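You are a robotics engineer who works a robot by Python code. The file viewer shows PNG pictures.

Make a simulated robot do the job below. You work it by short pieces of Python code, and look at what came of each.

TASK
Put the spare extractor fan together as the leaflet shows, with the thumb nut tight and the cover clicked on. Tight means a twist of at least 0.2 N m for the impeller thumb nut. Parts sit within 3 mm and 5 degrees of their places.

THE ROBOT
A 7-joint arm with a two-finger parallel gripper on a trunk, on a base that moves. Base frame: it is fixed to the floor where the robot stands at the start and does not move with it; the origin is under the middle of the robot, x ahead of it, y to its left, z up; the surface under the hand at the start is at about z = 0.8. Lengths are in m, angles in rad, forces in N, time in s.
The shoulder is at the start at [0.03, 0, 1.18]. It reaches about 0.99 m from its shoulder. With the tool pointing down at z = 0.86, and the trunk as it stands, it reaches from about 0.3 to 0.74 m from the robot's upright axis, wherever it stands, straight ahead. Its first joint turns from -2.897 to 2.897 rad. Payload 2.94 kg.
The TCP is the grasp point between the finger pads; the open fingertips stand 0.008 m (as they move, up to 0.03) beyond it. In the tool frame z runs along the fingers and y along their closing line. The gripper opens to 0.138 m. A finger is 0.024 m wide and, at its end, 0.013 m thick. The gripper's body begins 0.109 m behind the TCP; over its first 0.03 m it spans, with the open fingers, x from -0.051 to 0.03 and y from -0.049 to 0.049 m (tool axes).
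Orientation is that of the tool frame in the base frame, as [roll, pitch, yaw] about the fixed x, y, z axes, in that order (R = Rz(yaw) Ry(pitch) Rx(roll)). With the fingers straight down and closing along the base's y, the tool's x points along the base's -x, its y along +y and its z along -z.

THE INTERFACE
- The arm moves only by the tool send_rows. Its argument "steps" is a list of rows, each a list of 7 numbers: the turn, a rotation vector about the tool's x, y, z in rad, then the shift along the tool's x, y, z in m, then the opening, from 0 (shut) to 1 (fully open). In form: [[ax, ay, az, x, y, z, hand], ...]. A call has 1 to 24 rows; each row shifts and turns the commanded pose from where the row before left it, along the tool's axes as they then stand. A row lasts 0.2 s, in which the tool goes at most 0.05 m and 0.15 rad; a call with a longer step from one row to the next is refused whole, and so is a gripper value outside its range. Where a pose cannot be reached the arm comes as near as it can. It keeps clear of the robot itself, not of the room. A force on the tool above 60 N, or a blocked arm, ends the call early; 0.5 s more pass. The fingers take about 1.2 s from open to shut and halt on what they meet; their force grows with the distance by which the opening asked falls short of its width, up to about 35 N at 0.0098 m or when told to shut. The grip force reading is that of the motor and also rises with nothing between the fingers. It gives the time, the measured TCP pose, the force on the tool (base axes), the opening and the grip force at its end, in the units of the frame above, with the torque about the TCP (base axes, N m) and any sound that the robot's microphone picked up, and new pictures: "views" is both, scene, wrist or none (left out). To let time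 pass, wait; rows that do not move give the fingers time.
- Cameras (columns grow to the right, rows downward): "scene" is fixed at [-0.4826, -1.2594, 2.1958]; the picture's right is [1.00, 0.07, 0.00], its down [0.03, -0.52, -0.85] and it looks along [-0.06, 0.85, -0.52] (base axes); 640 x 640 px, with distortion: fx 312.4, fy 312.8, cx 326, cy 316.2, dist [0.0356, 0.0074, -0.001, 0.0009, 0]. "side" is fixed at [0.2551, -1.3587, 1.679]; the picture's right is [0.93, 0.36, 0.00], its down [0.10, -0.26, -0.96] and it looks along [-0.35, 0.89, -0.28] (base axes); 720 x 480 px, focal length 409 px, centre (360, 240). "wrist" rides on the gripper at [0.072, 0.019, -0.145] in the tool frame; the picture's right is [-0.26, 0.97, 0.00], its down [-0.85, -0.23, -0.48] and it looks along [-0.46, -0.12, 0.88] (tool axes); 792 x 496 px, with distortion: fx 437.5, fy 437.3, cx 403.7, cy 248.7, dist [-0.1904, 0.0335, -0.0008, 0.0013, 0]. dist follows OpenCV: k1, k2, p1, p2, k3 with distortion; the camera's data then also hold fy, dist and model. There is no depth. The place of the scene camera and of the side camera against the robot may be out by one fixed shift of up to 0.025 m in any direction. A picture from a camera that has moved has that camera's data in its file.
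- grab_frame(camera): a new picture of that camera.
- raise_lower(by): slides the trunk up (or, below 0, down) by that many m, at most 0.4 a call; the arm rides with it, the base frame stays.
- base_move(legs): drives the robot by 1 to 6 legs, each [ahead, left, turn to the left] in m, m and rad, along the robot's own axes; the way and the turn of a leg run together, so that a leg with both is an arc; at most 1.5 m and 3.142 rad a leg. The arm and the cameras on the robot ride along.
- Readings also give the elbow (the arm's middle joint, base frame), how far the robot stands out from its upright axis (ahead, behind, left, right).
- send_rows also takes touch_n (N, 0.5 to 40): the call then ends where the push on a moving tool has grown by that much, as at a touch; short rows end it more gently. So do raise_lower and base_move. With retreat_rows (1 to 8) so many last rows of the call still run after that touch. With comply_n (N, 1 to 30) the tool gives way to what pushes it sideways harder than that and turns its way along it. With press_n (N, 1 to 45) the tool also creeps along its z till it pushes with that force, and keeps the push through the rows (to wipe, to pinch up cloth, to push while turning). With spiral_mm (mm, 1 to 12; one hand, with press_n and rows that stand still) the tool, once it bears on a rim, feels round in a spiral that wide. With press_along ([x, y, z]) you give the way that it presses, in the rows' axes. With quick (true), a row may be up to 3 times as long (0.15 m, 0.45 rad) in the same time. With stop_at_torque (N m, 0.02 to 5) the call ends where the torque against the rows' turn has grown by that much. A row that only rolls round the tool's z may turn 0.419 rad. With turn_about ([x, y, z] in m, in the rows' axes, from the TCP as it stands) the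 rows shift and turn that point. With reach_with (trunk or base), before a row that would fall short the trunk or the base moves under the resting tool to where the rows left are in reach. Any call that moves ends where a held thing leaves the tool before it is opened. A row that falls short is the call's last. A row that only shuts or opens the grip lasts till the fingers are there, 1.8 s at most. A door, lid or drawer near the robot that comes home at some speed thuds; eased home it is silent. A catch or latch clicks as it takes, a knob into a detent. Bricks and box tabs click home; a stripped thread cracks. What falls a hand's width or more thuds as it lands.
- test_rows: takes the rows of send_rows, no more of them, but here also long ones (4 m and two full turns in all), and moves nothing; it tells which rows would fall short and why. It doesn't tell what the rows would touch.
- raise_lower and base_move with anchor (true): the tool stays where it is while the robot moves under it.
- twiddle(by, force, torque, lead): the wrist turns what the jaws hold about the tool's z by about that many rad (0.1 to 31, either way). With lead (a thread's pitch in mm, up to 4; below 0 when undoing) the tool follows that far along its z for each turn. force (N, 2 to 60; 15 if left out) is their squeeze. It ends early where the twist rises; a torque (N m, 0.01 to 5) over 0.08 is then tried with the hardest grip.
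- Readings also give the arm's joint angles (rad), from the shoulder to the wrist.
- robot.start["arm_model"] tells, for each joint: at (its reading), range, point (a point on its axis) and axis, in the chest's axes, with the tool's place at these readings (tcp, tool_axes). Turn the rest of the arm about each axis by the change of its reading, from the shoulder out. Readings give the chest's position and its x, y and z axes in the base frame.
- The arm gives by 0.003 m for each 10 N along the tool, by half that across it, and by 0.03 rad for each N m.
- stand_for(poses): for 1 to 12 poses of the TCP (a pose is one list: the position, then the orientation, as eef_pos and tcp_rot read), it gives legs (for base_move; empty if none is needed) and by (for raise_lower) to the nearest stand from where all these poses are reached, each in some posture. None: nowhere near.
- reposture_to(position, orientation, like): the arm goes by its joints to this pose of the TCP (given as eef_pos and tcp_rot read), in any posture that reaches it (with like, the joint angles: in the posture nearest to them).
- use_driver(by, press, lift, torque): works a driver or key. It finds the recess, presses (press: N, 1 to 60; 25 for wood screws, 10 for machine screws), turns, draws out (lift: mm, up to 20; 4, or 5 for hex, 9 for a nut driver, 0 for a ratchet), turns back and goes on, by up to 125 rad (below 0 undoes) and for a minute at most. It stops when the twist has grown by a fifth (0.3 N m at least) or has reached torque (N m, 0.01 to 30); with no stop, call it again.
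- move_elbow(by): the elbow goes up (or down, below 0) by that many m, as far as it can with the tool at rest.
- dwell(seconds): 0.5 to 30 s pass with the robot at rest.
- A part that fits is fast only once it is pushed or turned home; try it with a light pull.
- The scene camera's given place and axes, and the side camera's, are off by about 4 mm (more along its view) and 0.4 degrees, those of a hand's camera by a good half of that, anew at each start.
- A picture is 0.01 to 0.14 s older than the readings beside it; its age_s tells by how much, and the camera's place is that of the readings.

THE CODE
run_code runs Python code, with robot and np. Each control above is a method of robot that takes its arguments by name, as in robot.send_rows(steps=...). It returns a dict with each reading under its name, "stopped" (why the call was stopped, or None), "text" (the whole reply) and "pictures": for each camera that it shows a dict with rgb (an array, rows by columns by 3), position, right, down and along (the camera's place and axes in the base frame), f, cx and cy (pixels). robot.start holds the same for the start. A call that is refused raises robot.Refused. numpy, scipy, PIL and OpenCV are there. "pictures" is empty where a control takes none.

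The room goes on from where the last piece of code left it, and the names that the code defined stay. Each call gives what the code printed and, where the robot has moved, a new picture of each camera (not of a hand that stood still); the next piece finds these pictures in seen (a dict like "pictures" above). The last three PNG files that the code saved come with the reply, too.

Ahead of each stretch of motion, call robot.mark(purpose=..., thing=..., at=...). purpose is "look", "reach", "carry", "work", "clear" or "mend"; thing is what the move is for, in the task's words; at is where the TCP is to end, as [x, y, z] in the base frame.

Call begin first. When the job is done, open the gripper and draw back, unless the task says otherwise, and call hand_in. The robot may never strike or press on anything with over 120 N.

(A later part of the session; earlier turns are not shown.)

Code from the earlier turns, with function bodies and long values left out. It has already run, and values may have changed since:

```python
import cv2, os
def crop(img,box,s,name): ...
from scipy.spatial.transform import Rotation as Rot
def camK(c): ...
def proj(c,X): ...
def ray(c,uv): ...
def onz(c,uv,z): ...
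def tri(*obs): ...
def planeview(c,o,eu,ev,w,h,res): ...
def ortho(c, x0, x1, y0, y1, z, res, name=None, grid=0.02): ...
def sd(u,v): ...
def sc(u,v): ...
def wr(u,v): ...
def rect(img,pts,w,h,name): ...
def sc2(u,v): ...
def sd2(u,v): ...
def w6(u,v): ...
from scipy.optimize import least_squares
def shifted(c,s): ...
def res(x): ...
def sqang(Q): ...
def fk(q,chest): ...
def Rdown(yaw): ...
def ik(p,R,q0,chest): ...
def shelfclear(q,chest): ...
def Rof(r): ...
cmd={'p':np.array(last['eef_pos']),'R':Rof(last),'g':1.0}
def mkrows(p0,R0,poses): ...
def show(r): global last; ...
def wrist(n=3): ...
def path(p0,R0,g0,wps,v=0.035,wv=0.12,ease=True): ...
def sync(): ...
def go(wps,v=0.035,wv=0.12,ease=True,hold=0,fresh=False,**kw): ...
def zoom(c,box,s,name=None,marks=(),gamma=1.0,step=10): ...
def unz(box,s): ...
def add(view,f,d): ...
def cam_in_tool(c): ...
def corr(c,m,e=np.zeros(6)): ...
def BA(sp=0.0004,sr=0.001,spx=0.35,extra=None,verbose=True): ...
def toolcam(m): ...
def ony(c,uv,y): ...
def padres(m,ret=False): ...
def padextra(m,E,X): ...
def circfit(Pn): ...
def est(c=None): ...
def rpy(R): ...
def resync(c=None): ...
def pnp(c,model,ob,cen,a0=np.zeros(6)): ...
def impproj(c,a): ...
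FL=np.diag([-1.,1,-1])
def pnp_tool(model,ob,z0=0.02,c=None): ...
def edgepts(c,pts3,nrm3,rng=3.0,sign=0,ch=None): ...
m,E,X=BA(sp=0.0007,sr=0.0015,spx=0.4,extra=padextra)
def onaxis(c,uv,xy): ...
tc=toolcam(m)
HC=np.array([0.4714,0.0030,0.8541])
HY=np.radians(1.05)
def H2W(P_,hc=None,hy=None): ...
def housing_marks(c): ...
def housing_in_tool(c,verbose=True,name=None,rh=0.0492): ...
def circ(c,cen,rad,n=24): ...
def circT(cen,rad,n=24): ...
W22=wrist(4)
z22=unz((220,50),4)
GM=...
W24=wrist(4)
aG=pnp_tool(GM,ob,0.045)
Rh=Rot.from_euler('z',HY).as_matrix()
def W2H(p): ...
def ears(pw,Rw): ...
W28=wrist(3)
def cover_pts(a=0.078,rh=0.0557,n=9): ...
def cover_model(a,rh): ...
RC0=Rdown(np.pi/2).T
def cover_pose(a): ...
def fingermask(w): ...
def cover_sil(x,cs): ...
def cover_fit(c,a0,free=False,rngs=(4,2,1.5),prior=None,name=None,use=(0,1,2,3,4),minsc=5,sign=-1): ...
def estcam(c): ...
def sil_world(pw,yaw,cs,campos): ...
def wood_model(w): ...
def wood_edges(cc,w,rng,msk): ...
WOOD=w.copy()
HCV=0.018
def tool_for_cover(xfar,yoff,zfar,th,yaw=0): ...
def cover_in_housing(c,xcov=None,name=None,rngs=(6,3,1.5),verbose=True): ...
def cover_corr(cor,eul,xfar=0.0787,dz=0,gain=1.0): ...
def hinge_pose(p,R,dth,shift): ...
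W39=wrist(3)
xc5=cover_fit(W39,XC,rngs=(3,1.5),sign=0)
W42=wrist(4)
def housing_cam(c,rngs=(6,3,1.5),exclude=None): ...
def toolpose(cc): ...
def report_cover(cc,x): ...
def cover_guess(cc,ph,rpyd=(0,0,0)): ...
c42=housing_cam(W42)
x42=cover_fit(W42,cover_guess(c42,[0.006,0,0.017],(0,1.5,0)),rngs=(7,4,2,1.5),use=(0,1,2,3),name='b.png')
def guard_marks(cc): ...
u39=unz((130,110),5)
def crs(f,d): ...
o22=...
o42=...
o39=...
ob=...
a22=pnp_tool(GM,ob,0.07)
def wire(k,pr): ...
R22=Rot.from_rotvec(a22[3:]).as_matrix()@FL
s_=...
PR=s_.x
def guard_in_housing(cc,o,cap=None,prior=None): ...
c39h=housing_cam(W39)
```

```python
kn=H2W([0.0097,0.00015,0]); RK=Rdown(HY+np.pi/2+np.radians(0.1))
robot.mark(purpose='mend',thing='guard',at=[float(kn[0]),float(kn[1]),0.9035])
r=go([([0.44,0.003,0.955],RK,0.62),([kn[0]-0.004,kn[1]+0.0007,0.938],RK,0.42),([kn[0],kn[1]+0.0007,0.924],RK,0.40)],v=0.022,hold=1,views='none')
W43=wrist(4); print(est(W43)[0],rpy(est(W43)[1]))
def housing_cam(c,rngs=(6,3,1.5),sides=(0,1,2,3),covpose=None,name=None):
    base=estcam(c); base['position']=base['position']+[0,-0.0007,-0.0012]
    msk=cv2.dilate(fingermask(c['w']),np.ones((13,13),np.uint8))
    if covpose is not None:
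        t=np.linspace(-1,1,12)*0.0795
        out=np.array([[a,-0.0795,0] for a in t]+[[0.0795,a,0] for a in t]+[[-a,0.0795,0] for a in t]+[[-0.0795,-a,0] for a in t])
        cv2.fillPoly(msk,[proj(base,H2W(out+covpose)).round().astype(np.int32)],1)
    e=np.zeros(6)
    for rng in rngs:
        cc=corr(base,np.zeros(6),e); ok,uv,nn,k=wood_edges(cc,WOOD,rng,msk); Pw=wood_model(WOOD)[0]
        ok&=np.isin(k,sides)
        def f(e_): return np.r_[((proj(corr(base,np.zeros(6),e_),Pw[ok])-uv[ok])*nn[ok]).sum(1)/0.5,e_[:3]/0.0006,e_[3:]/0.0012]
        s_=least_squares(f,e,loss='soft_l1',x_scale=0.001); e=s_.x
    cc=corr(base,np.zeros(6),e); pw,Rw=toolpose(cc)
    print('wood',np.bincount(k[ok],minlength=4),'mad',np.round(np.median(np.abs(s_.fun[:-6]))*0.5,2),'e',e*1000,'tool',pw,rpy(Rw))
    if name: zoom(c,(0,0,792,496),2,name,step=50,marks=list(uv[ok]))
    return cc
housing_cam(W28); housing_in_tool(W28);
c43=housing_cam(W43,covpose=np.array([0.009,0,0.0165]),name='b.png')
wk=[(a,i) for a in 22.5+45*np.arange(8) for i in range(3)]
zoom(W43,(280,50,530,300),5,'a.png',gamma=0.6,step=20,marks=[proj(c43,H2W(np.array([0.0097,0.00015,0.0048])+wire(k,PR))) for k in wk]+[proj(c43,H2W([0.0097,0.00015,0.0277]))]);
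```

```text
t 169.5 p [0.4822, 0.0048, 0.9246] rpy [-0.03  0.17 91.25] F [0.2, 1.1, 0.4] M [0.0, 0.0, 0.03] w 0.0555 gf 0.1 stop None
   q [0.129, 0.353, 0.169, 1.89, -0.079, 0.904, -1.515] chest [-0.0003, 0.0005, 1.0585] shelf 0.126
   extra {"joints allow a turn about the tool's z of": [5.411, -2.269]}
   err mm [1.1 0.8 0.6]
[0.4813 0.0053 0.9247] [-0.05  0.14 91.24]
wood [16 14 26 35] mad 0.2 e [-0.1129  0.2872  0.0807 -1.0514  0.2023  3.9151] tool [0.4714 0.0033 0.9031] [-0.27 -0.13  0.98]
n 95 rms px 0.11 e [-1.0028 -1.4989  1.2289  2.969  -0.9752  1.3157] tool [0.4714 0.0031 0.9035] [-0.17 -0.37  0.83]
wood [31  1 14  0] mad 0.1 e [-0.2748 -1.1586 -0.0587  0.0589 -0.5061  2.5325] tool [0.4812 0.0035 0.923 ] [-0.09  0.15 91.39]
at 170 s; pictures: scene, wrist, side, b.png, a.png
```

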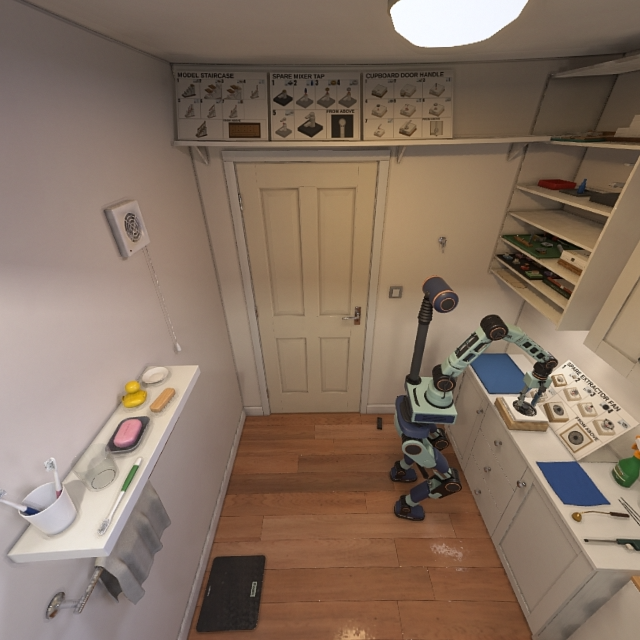

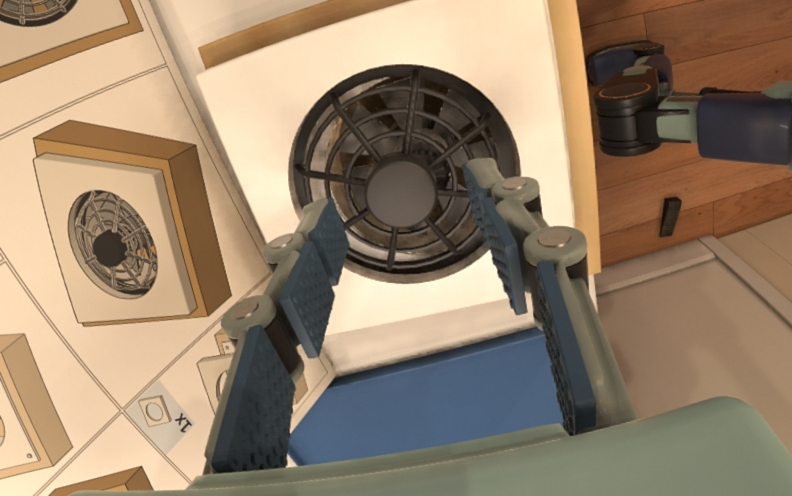

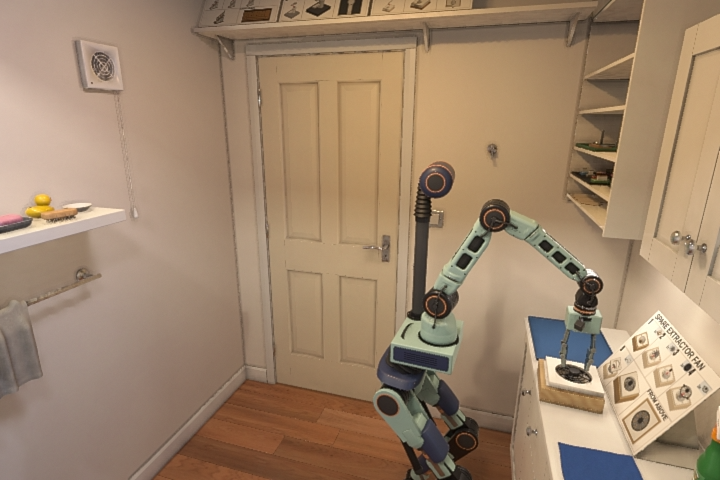

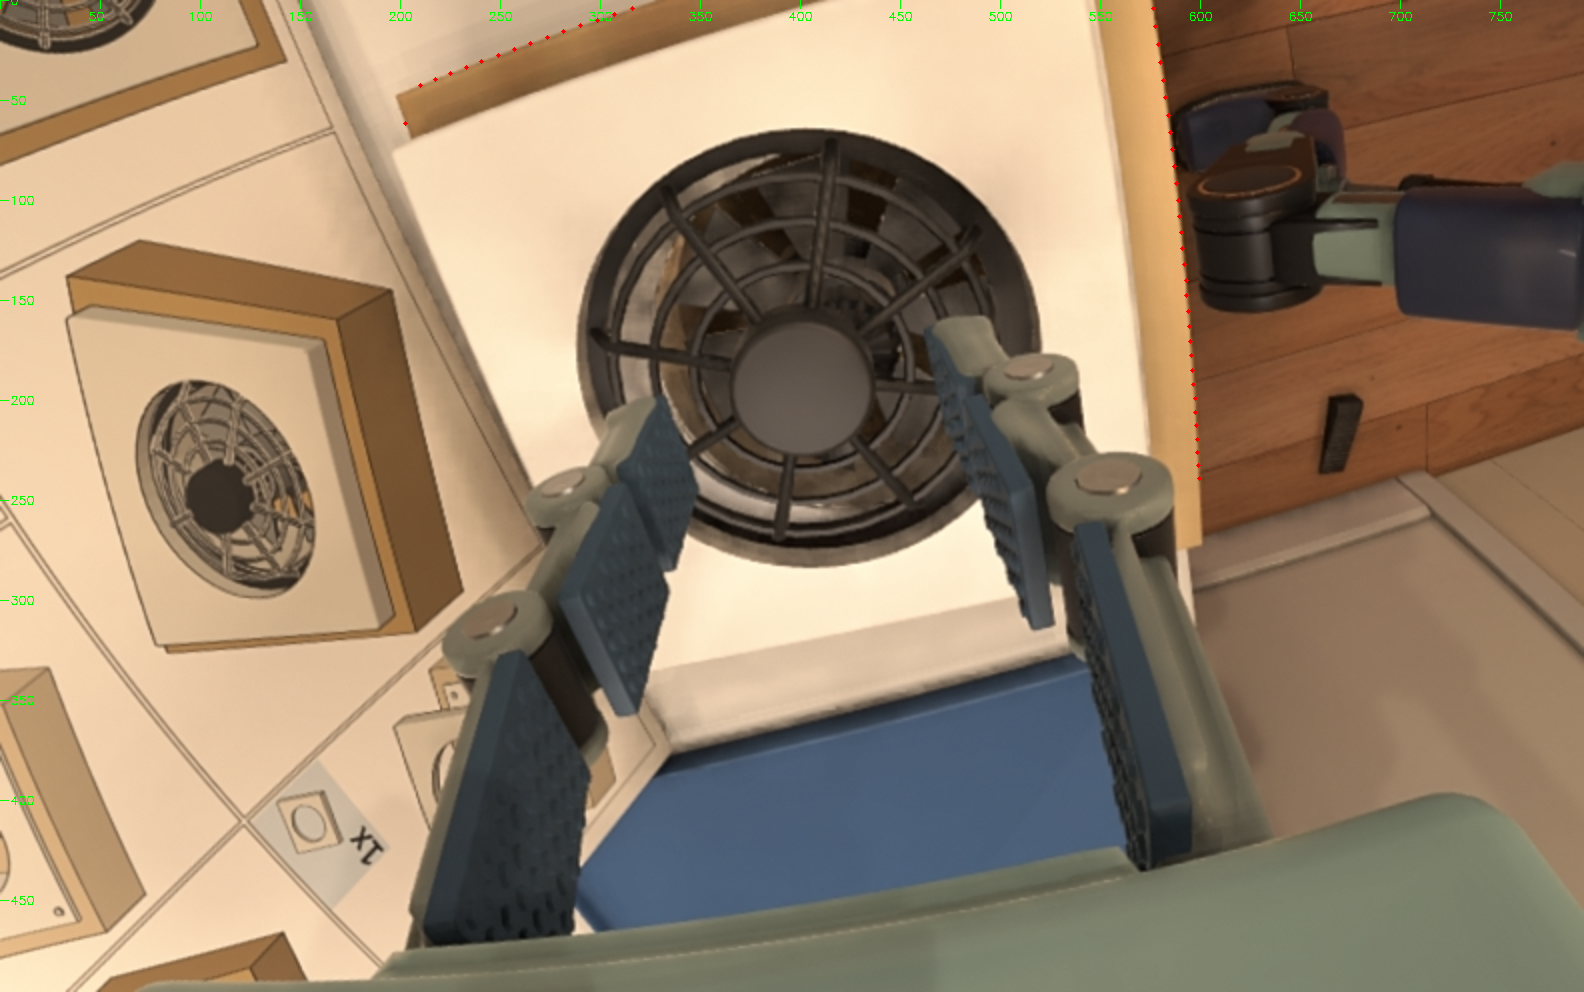

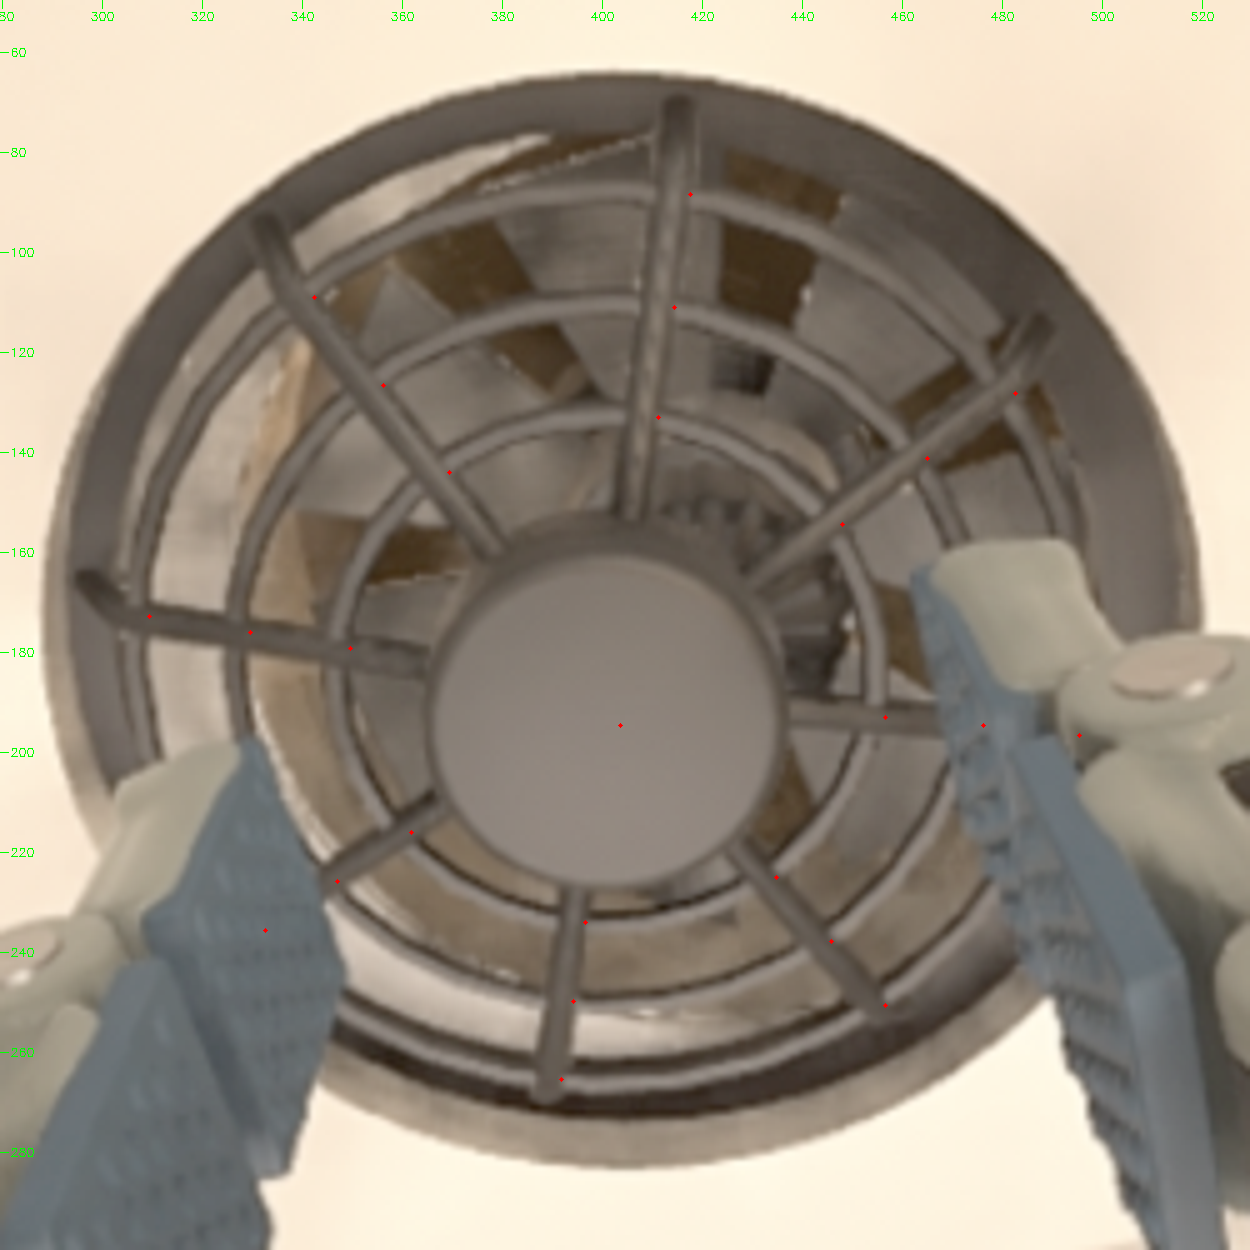

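```python
u43=unz((280,50),5)
pk=onz(c43,u43(606,722),HC[2]+0.0277); pw,Rw=toolpose(c43); print('knob',W2H(pk)*1000,'tool',W2H(pw)*1000)
d=np.r_[(pk-pw)[:2],0.9036-0.9246+0.0003]
tgt=cmd['p']+d; t1=tgt+[0,0,0.012]
r=go([(t1,cmd['R'],0.38),(tgt,cmd['R'],0.35)],v=0.007,views='none',touch_n=3)
W44=wrist(4); print(est(W44)[0],rpy(est(W44)[1]))
c44=housing_cam(W44,covpose=np.array([0.0104,0,0.0165]))
zoom(W44,(270,50,540,310),5,'a.png',gamma=0.6,step=20,marks=[proj(tc,np.array([0,0,0.0215]))]);
```

```text
knob [10.8071 -0.4925 27.7   ] tool [ 9.8282  0.3253 68.9038]
t 171.2 p [0.4836, 0.0038, 0.9034] rpy [ 0.03  0.17 91.25] F [0.4, 0.8, 0.2] M [-0.02, -0.01, 0.01] w 0.0478 gf 0.6 stop None
   q [0.126, 0.389, 0.164, 1.902, -0.087, 0.857, -1.51] chest [-0.0003, 0.0005, 1.0585] shelf 0.136
   extra {"joints allow a turn about the tool's z of": [5.411, -2.269]}
   err mm [1.5 0.6 0.1]
[0.483  0.0043 0.9038] [ 0.02  0.15 91.29]
wood [35  1 14  0] mad 0.11 e [-0.2268 -1.2176 -0.1198  0.2315 -0.6095  2.4867] tool [0.4829 0.0025 0.9022] [-0.02  0.15 91.43]
at 171 s; pictures: scene, wrist, side, a.png
```

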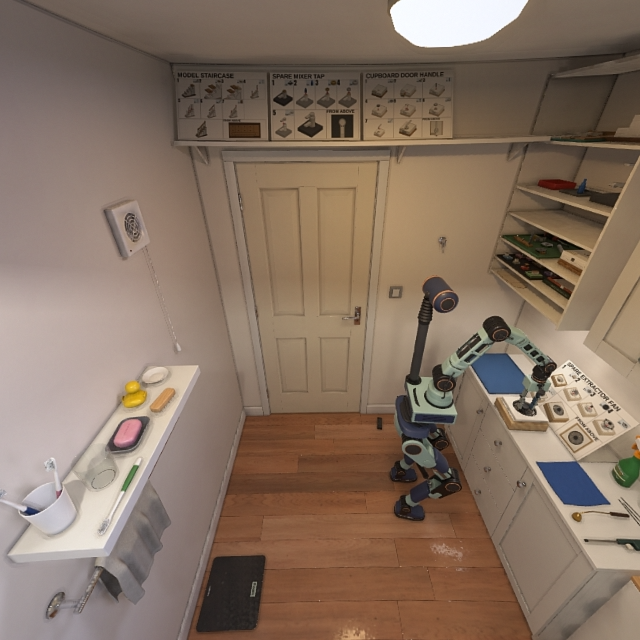

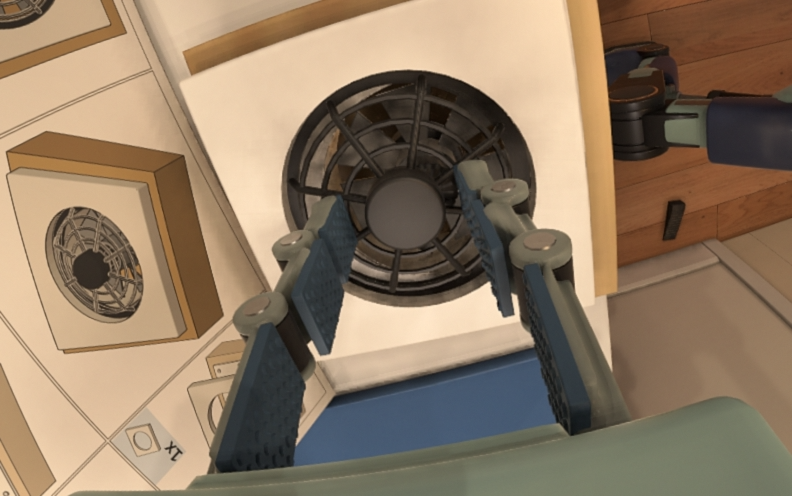

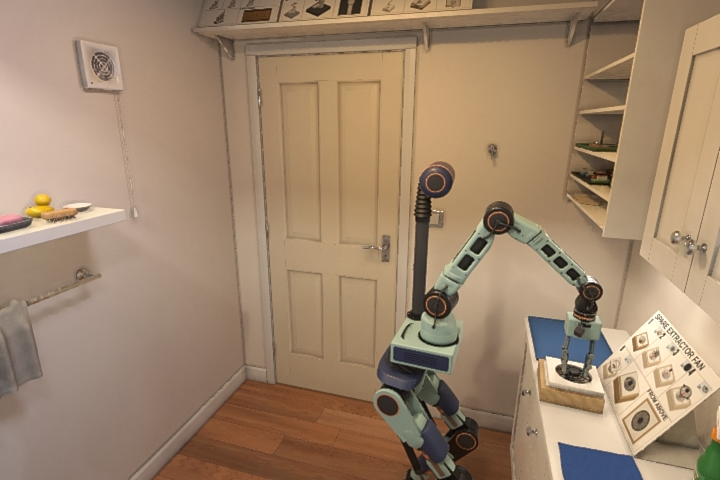

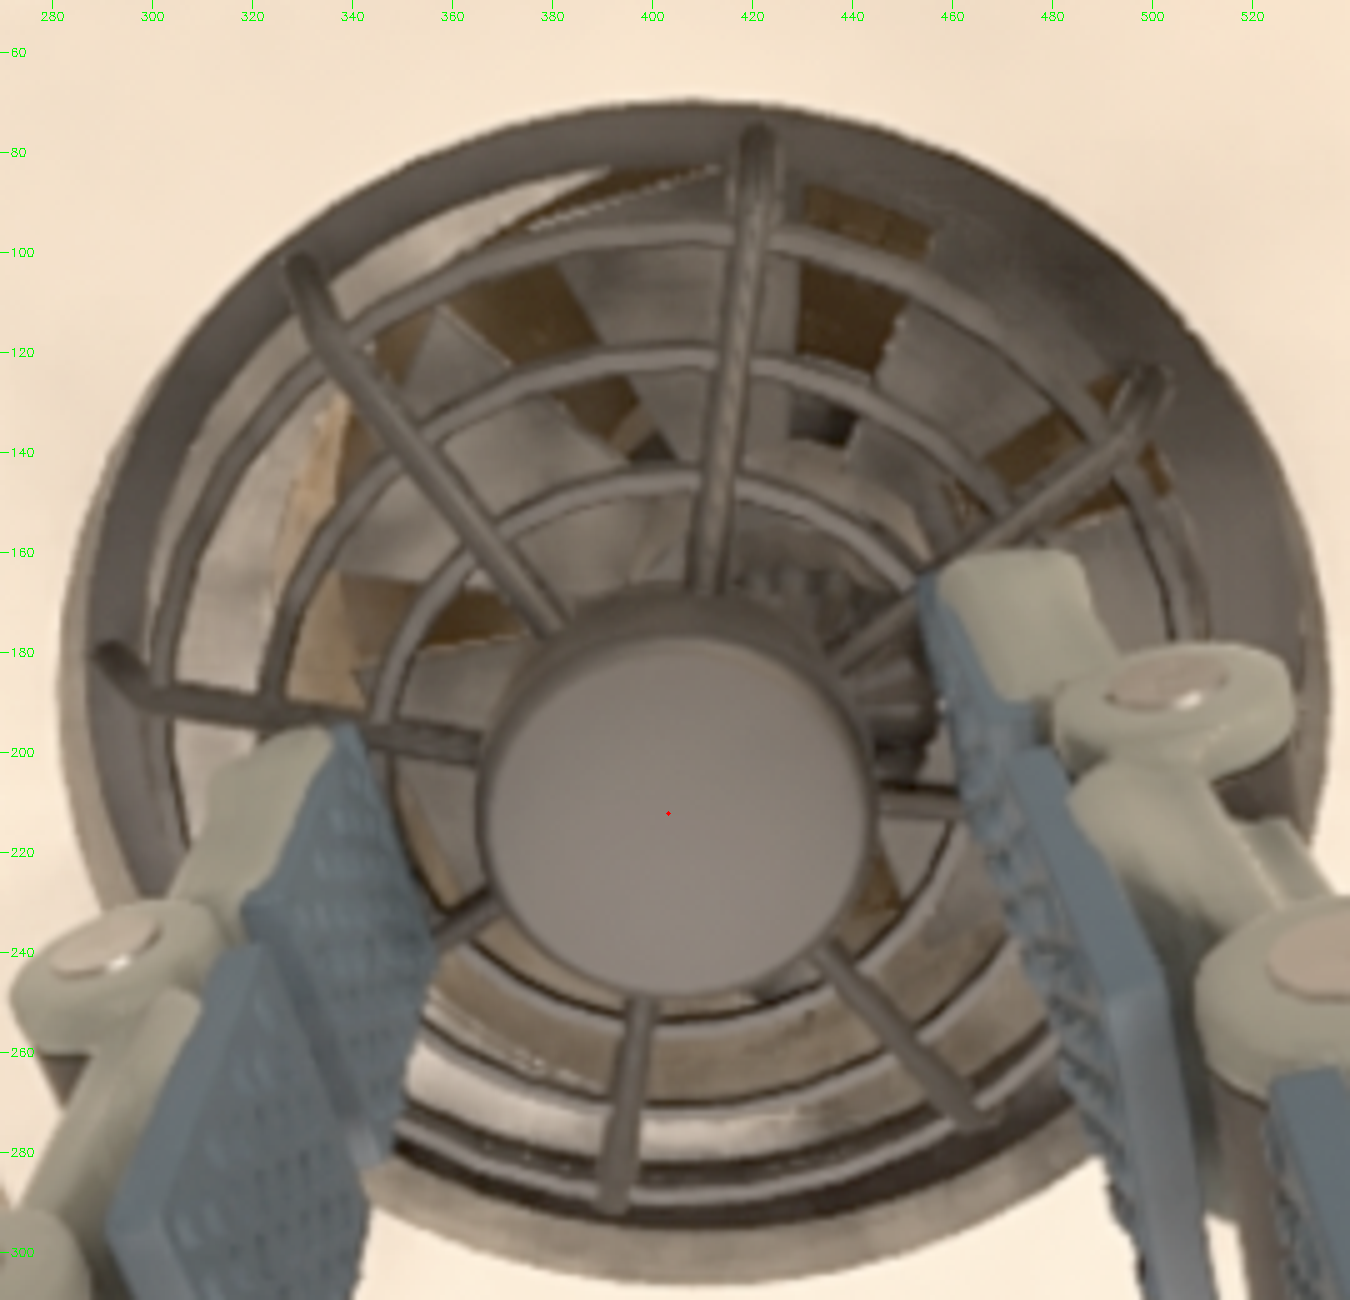

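```python
pg=cmd['p']+cmd['R']@np.array([0,0.0007,-0.0004])
rows=mkrows(cmd['p'],cmd['R'],[(pg,cmd['R'],0.29),(pg,cmd['R'],0.15)])
r=show(robot.send_rows(steps=rows)); cmd['p']=pg; cmd['g']=g=0.15
W45=wrist(3)
robot.mark(purpose='mend',thing='guard',at=[0.4714,0.003,0.9035])
r=go([(pg+[0.0002,0,0.0105],cmd['R'],g),(pg+Rh@np.array([-0.0108,0.0004,0.0112]),cmd['R'],g)],v=0.004,views='none',touch_n=6)
W46=wrist(4); print(est(W46)[0],rpy(est(W46)[1]))
c46=housing_cam(W46,covpose=np.array([0.0,0,0.025]),name='b.png')
x46=cover_fit(W46,cover_guess(c46,[0,0,0.025]),rngs=(7,4,2,1.5),use=(0,1,2,3,4)); report_cover(c46,x46)
zoom(W46,(270,50,540,310),5,'a.png',gamma=0.6,step=20);
zoom(W28,(270,50,540,310),5,'c.png',gamma=0.6,step=20);
```

```text
t 172.2 p [0.482, 0.0044, 0.9051] rpy [ 0.03  0.17 91.25] F [0.1, -0.5, -0.7] M [-0.01, 0.01, 0.02] w 0.0335 gf 34.6 stop None
   q [0.127, 0.386, 0.166, 1.906, -0.087, 0.857, -1.511] chest [-0.0002, 0.0005, 1.0585] shelf 0.137
   extra {"joints allow a turn about the tool's z of": [5.411, -2.269]}
t 174.1 p [0.472, 0.0038, 0.9154] rpy [ 0.03  0.17 91.25] F [0.6, 0.2, 0.0] M [0.0, 0.03, 0.03] w 0.0335 gf 34.9 stop None
   q [0.133, 0.342, 0.169, 1.936, -0.079, 0.871, -1.515] chest [-0.0002, 0.0005, 1.0585] shelf 0.136
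   extra {"joints allow a turn about the tool's z of": [5.411, -2.269]}
   err mm [1.4 0.4 0.5]
[0.4715 0.0039 0.9155] [ 0.01  0.17 91.27]
wood [13  1 17  0] mad 0.09 e [ 0.0695 -0.9635  0.0894 -0.0165 -0.7501  0.9046] tool [0.4711 0.0025 0.9138] [ 0.03  0.16 91.34]
cover n 139 {0: (61, 0.1), 1: (13, 0.0), 2: (19, 0.4), 3: (18, 0.0), 4: (28, -0.15)} mad 0.2 p mm [-0.5781  1.3993 34.122 ] rot deg [-0.1207  0.4484  0.0365] size [78.3  55.63  1.9 ]
cover top centre [-1.687  -0.0506 25.5492] rpy [-0.6127  0.147   0.2533]
{'FL': [76.2, 78.4, 6.5], 'FR': [76.9, -78.2, 8.2], 'NL': [-80.4, 77.7, 6.9], 'NR': [-79.7, -78.9, 8.6]}
at 174 s; pictures: scene, wrist, side, b.png, a.png, c.png
```

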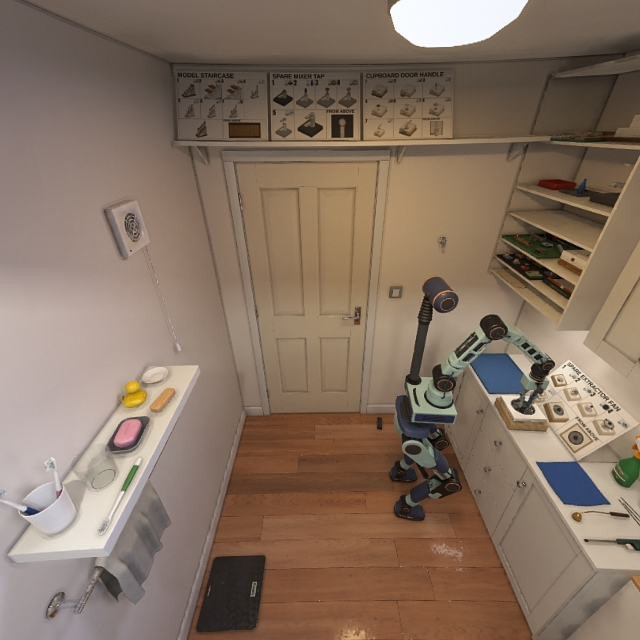

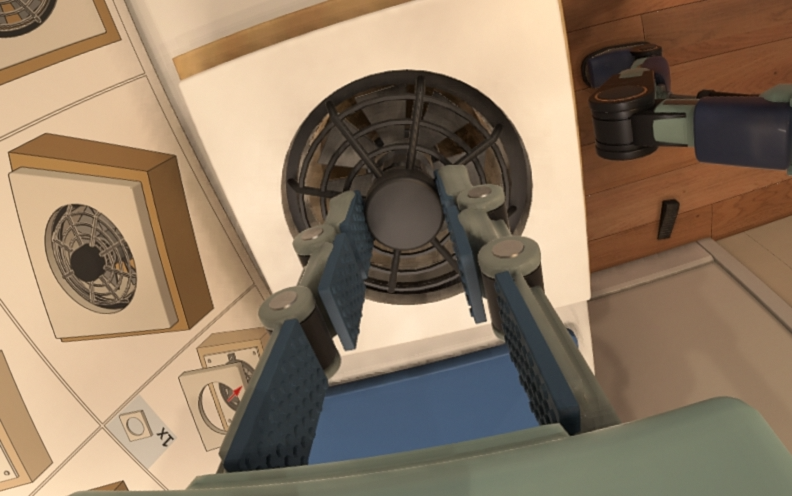

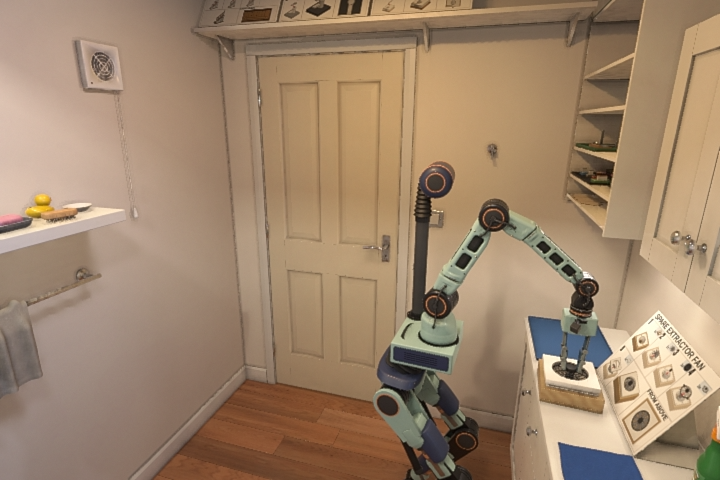

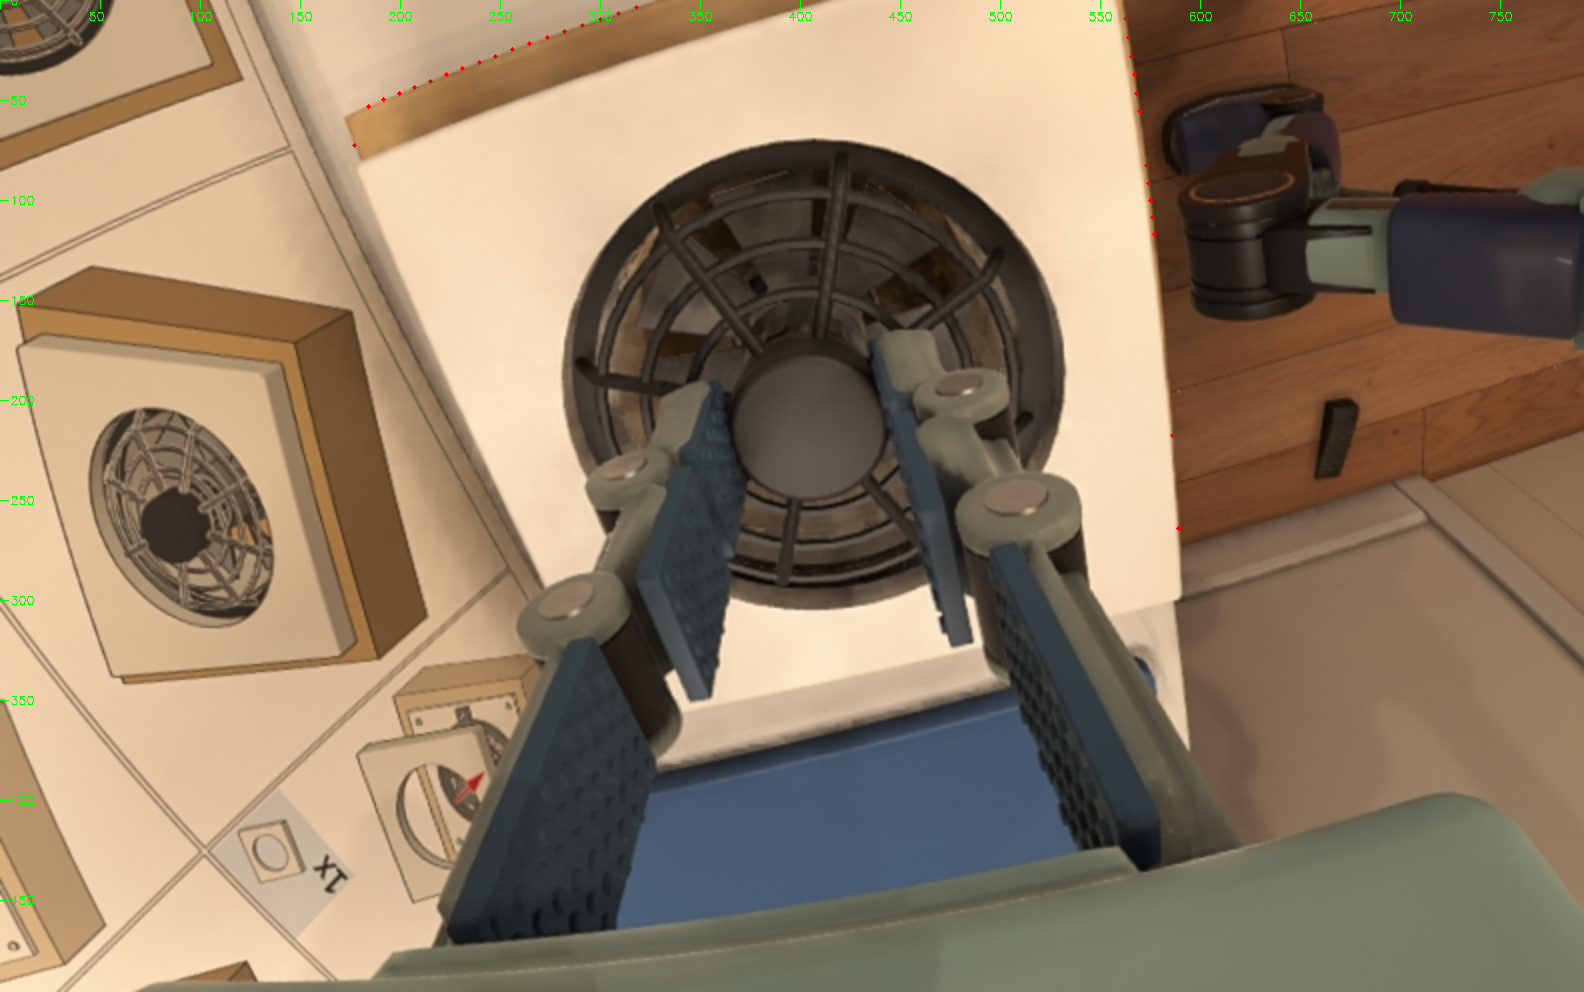

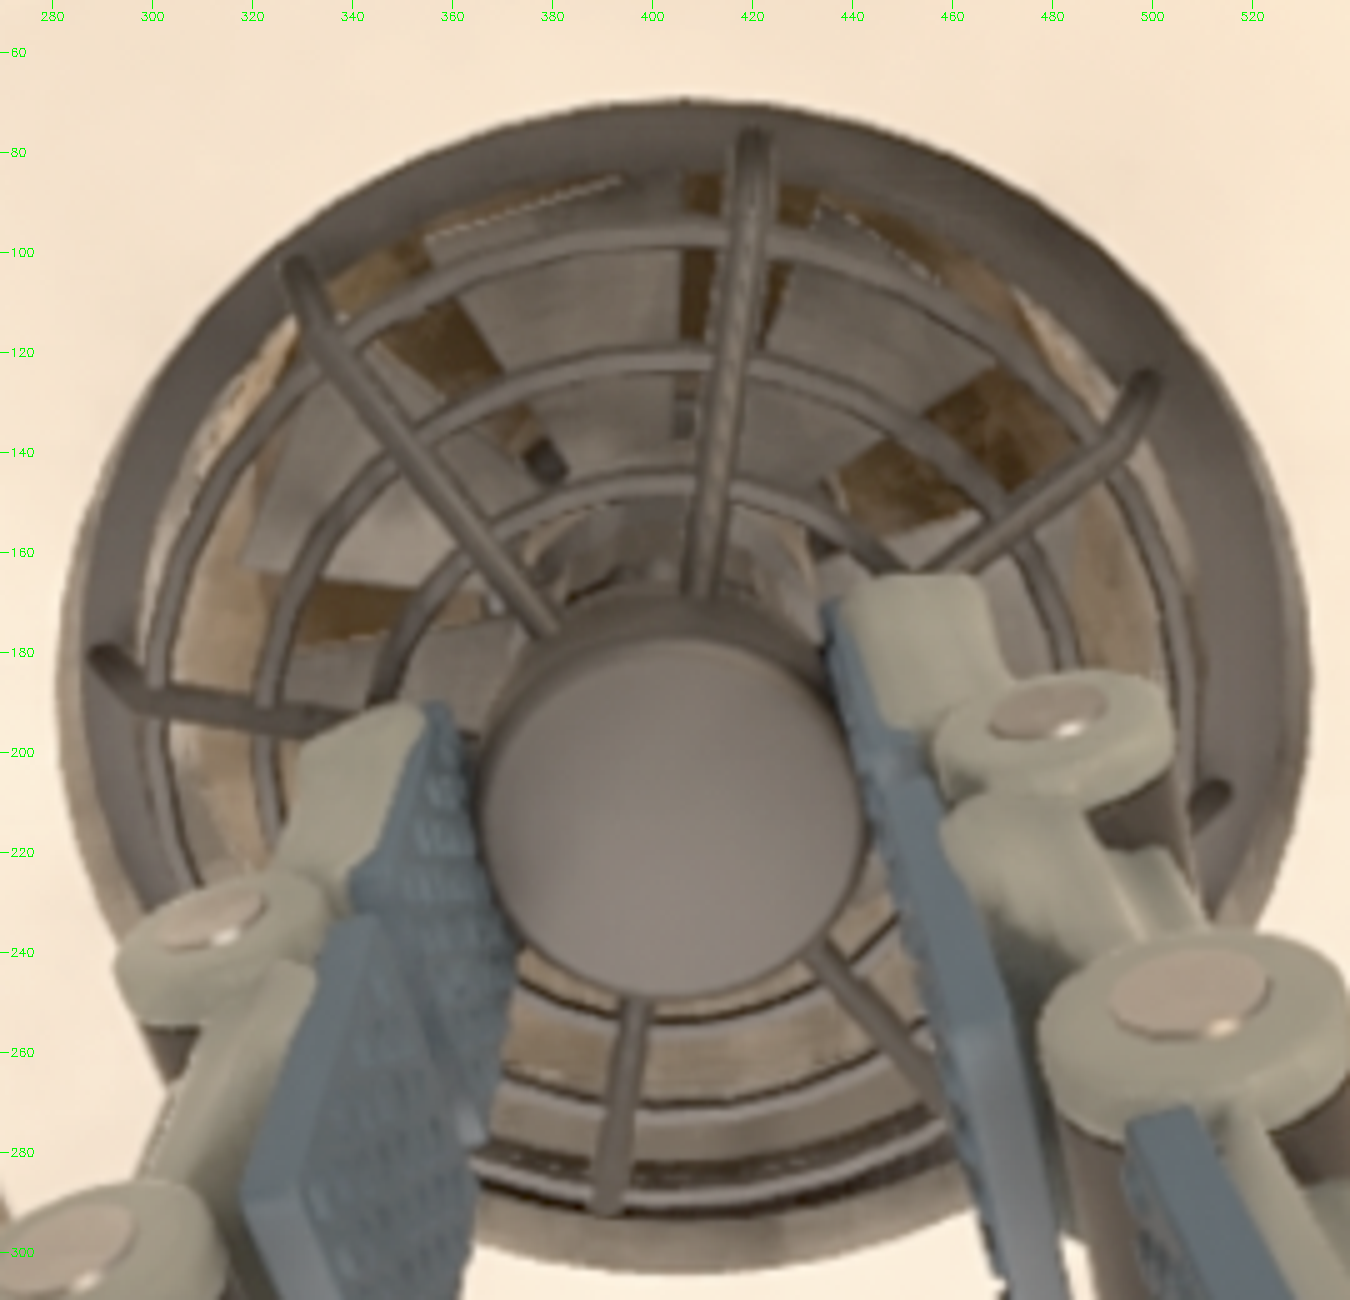

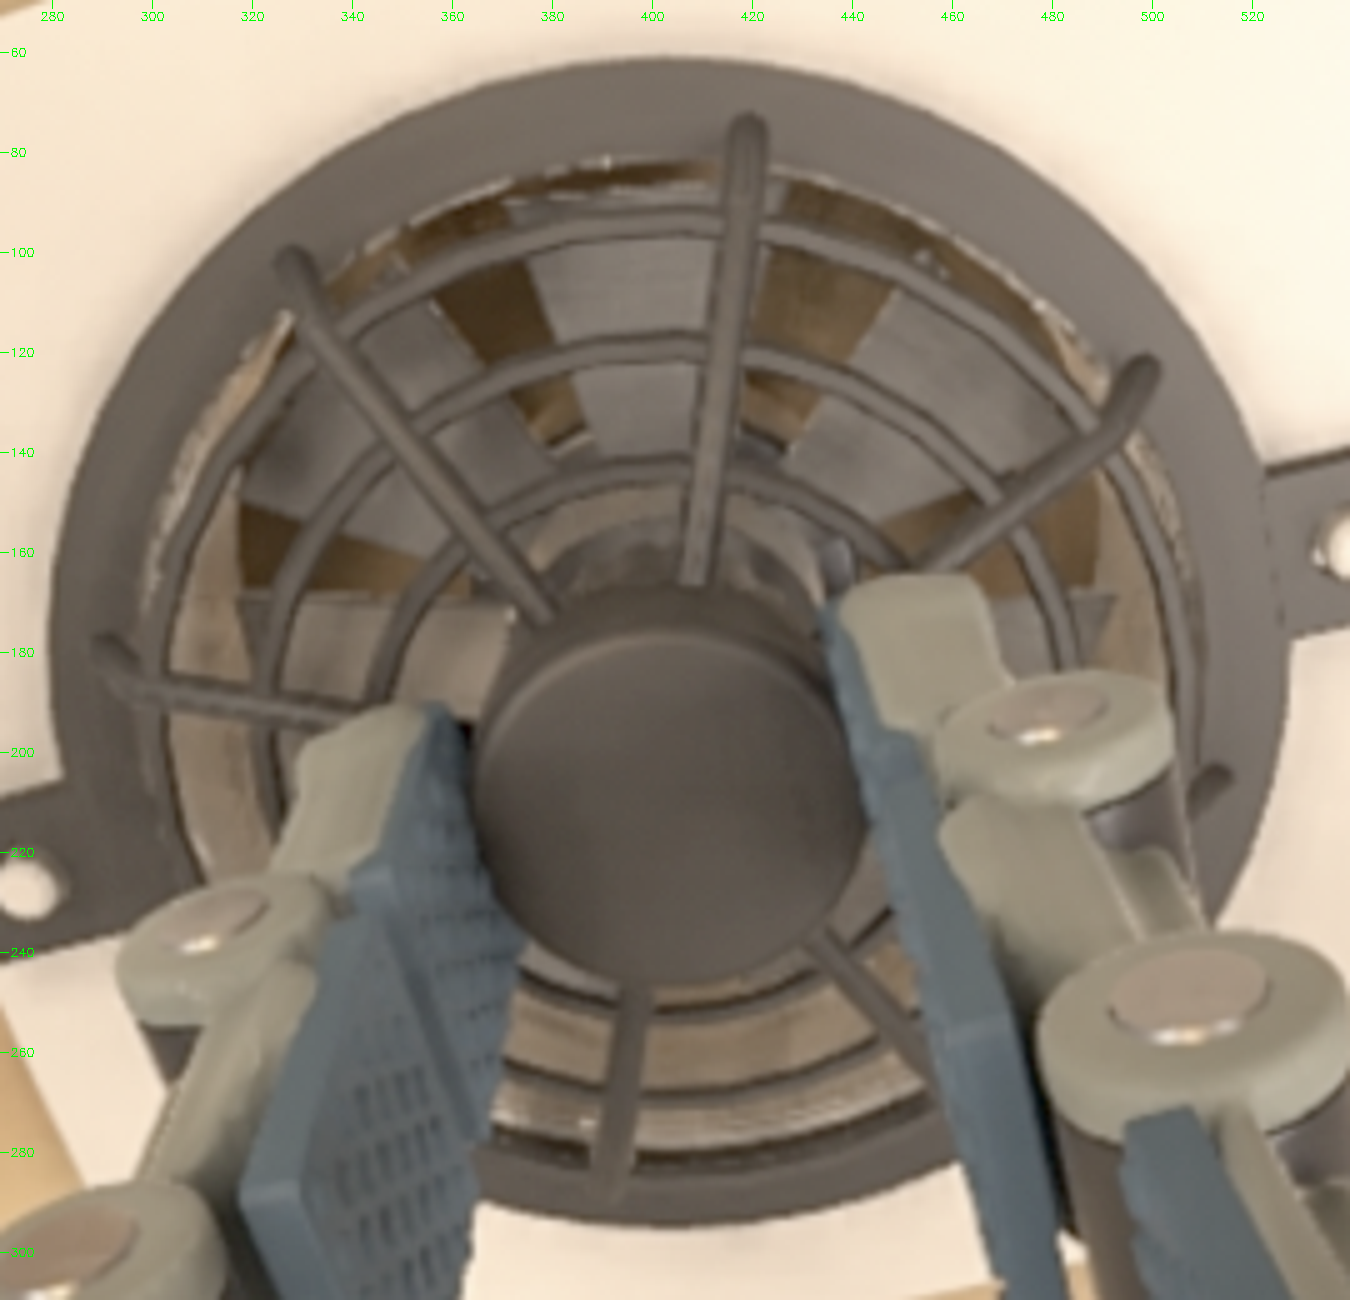

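```python
from scipy.ndimage import map_coordinates,gaussian_filter
def wire_samples():
    S=[]
    for a in np.radians(22.5+45*np.arange(8)):
        er=np.array([np.cos(a),np.sin(a),0]); et=np.array([-np.sin(a),np.cos(a),0])
        for r_ in np.arange(0.020,0.047,0.0006):
            z=np.interp(r_,[0.017,PR[2],PR[1],PR[0],0.048],[0.0124,PR[5],PR[4],PR[3],0.0087])
            for t in np.arange(-0.0021,0.0022,0.0003): S.append(er*r_+et*t+[0,0,z])
    for i in range(3):
        for a in np.arange(0,2*np.pi,0.0008/PR[i]):
            for t in np.arange(-0.0015,0.0016,0.0003): S.append([(PR[i]+t)*np.cos(a),(PR[i]+t)*np.sin(a),PR[3+i]])
    for a in np.arange(0,2*np.pi,0.04):
        for t in np.arange(-0.0012,0.0007,0.0003): S.append([(0.0165+t)*np.cos(a),(0.0165+t)*np.sin(a),0.0225])
    return np.array(S)
WS=wire_samples()
def hp(c):
    a=np.log(c['rgb'].astype(np.float32).mean(2)+10); d=gaussian_filter(a,0.7)-gaussian_filter(a,1.6)
    return d/np.sqrt(gaussian_filter(d*d,4)+1e-5)
def guard_match(c,ref=None,aref=None,a0=None,sr=0.01):
    ref=ref or W28; aref=aG if aref is None else aref
    I0,I1=hp(ref),hp(c); P_=lambda a:proj(tc,a[:3]+WS@(Rot.from_rotvec(a[3:]).as_matrix()@FL).T)
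    u0=P_(aref); msk=cv2.dilate(fingermask(ref['w'])|fingermask(c['w']),np.ones((5,5),np.uint8)); ii=np.round(u0).astype(int); ok=msk[ii[:,1],ii[:,0]]==0
    v0=map_coordinates(I0,[u0[ok,1],u0[ok,0]],order=1)
    def f(a):
        u=P_(a)[ok]; return np.r_[(map_coordinates(I1,[u[:,1],u[:,0]],order=1)-v0)/3,(a[3:5]-aref[3:5])/sr]
    best=None
    for dx in ((0,-0.0005,-0.001,0.0005) if a0 is None else (0,)):
        s=least_squares(f,(aref if a0 is None else a0)+np.r_[dx,0,0,0,0,0],x_scale=0.001,diff_step=None,jac='3-point',loss='soft_l1',f_scale=0.3)
        if best is None or s.cost<best.cost: best=s
    u=P_(best.x)[ok]; print('ncc',np.corrcoef(v0,map_coordinates(I1,[u[:,1],u[:,0]],order=1))[0,1].round(2),'in tool mm',best.x[:3]*1000,'deg',np.degrees(best.x[3:]))
    return best.x
print('ref',aG[:3]*1000,np.degrees(aG[3:]))
a24=guard_match(W24); a45=guard_match(W45); a46=guard_match(W46); a46b=guard_match(W46,ref=W24)
def guard_world(cc,a):
    pw,Rw=toolpose(cc); Rg_=Rw@Rot.from_rotvec(a[3:]).as_matrix()@FL@Rot.from_euler('z',-np.pi/2).as_matrix()
    pg=pw+Rw@a[:3]
    print('guard',W2H(pg)*1000,'rpy',Rot.from_matrix(Rh.T@Rg_).as_euler('xyz',degrees=True),'ears',[np.round(W2H(pg+Rg_@(GM[k]-[0,0,0.004]))*1000,2).tolist() for k in ('ear1','ear2')])
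    return W2H(pg),Rot.from_matrix(Rh.T@Rg_).as_euler('xyz')
guard_world(c46,a46); c45=housing_cam(W45,covpose=np.array([0.0104,0,0.0165])); guard_world(c45,a45)
zoom(W46,(540,0,620,310),4,'a.png',step=20);
```

```text
ref [ 0.029   0.159  44.9729] [-0.1823 -0.3691 -0.1572]
ncc 0.61 in tool mm [-0.0033  0.2305 45.2157] deg [-0.2463 -0.0038 -0.1734]
ncc 0.68 in tool mm [-0.9685 -0.1219 44.6814] deg [ 1.2567 -0.4654  0.5816]
ncc 0.68 in tool mm [-0.9972 -0.0527 44.76  ] deg [ 1.0323 -0.5241  0.514 ]
ncc 0.7 in tool mm [-0.9796 -0.0707 44.5283] deg [ 0.7565 -0.8727  0.3351]
guard [-0.2418  0.3452 14.9094] rpy [ 0.3642 -1.0048 -0.2252] ears [[-0.42, -63.73, 10.5], [0.07, 64.47, 11.32]]
wood [35  1 14  2] mad 0.11 e [-0.6977 -1.348  -0.0632  0.9941 -0.856   1.5961] tool [0.4824 0.0025 0.9036] [ 0.01  0.1  91.36]
guard [11.1011  0.1371  4.8204] rpy [ 0.3686 -1.2475 -0.2711] ears [[10.89, -63.94, 0.41], [11.48, 64.26, 1.23]]
at 174 s; pictures: a.png
```

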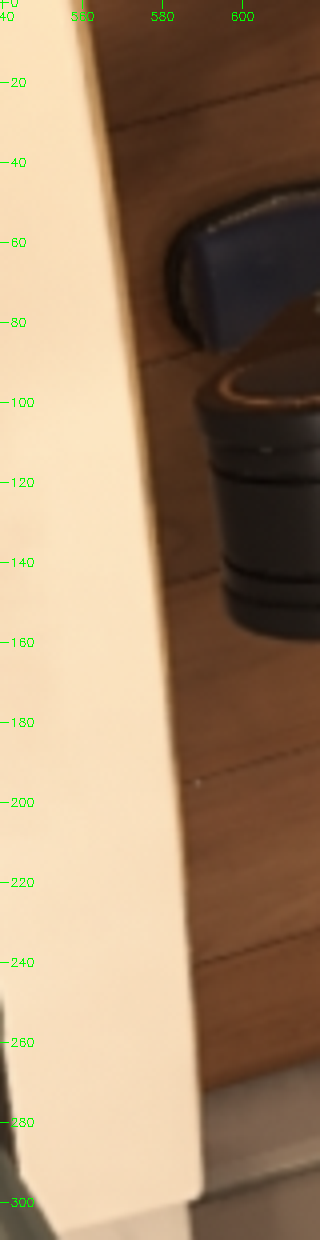

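```python
def gray(c): return cv2.cvtColor(c['rgb'],cv2.COLOR_RGB2GRAY)
def track(ca,cb,ua,ub0):
    p1,st,err=cv2.calcOpticalFlowPyrLK(gray(ca),gray(cb),np.float32(ua).reshape(-1,1,2),np.float32(ub0).reshape(-1,1,2),winSize=(15,15),maxLevel=1,flags=cv2.OPTFLOW_USE_INITIAL_FLOW,criteria=(3,40,0.001))
    return p1.reshape(-1,2),(st.ravel()==1)
mk=np.zeros((496,792),np.uint8); cv2.fillPoly(mk,[np.array([(8,8),(120,8),(190,200),(225,300),(205,440),(8,470)],np.int32)],255); cv2.circle(mk,(184,53),7,255,-1)
u45=cv2.goodFeaturesToTrack(gray(W45),120,0.02,7,mask=mk).reshape(-1,2)
# rough plane of the leaflet
LP=np.array([[0.577,0.175,0.806],[0.61,-0.255,0.806],[0.727,0.181,1.06]]); ln=np.cross(LP[1]-LP[0],LP[2]-LP[0]); ln/=np.linalg.norm(ln)
p_,v_=ray(c45,u45); X0=p_+v_*(((LP[0]-p_)@ln)/(v_@ln))[:,None]
u43_,ok=track(W45,W43,u45,proj(c43,X0))
X3=np.array([tri((c45,a),(c43,b))[0] for a,b in zip(u45,u43_)]); dd=(X3-LP[0])@ln
print('plane offset',np.percentile(dd[ok],[10,50,90])*1000)
A=np.c_[np.ones(len(X3)),X0[:,1],X0[:,2]]; good=ok&(np.abs(dd-np.median(dd))<0.01)
co=np.linalg.lstsq(A[good],dd[good],rcond=None)[0]; X3=p_+v_*(((LP[0]-p_)@ln+A@co)/(v_@ln))[:,None]
def cam_by_leaflet(c,cinit):
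    ub,ok2=track(W45,c,u45,proj(cinit,X3)); ok2&=good
    msk=cv2.dilate(fingermask(c['w']),np.ones((13,13),np.uint8))
    okw,uv,nn,k=wood_edges(cinit,WOOD,1.5,msk); okw&=(k==2); Pw=wood_model(WOOD)[0]
    wc=H2W([WOOD[1],-WOOD[2],WOOD[4]]); wc45=proj(c45,wc); wcb,_=track(W45,c,[wc45],[proj(cinit,wc)])
    def f(e):
        cc=corr(cinit,np.zeros(6),e)
        return np.r_[((proj(cc,X3[ok2])-ub[ok2])/0.4).ravel(),((proj(cc,Pw[okw])-uv[okw])*nn[okw]).sum(1)/0.4,(proj(cc,wc)-wcb[0])/0.2,e[:3]/0.001,e[3:]/0.0015]
    s=least_squares(f,np.zeros(6),loss='soft_l1',x_scale=0.001); cc=corr(cinit,np.zeros(6),s.x); pw,Rw=toolpose(cc)
    print('leaflet n',ok2.sum(),'mad',np.round(np.median(np.abs(s.fun[:2*ok2.sum()]))*0.4,2),'tool',W2H(pw)*1000,rpy(Rw)); return cc
c46b=cam_by_leaflet(W46,c46)
pw45,Rw45=toolpose(c45)
lev=Rot.from_matrix(Rw45.T@Rdown(HY+np.pi/2)).as_rotvec(); print('level in tool',np.degrees(lev))
for ref in (W28,W24):
    a0=np.r_[a46[:3],aG[3:5],a46[5]]
    a46c=guard_match(W46,ref=ref,a0=a0,sr=0.0003); guard_world(c46b,a46c)
```

```text
plane offset [-2.5439  1.5781  3.9501]
leaflet n 103 mad 0.09 tool [ 0.0847 -0.5603 59.881 ] [ 0.05  0.1  91.32]
level in tool [ 0.0076 -0.1032  0.3135]
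ncc 0.66 in tool mm [-0.9097  0.1625 44.5276] deg [-0.1734 -0.371   0.4198]
guard [-0.1181  0.272  15.352 ] rpy [ 0.2717  0.2209 -0.1481] ears [[-0.3, -63.81, 11.05], [0.03, 64.39, 11.66]]
ncc 0.68 in tool mm [-0.7931  0.1045 44.0818] deg [-0.1767 -0.3775  0.2353]
guard [-0.0592  0.1564 15.798 ] rpy [0.2786 0.2239 0.0364] ears [[-0.04, -63.92, 11.49], [-0.11, 64.28, 12.11]]
at 174 s; pictures: none, as the robot has not moved
```

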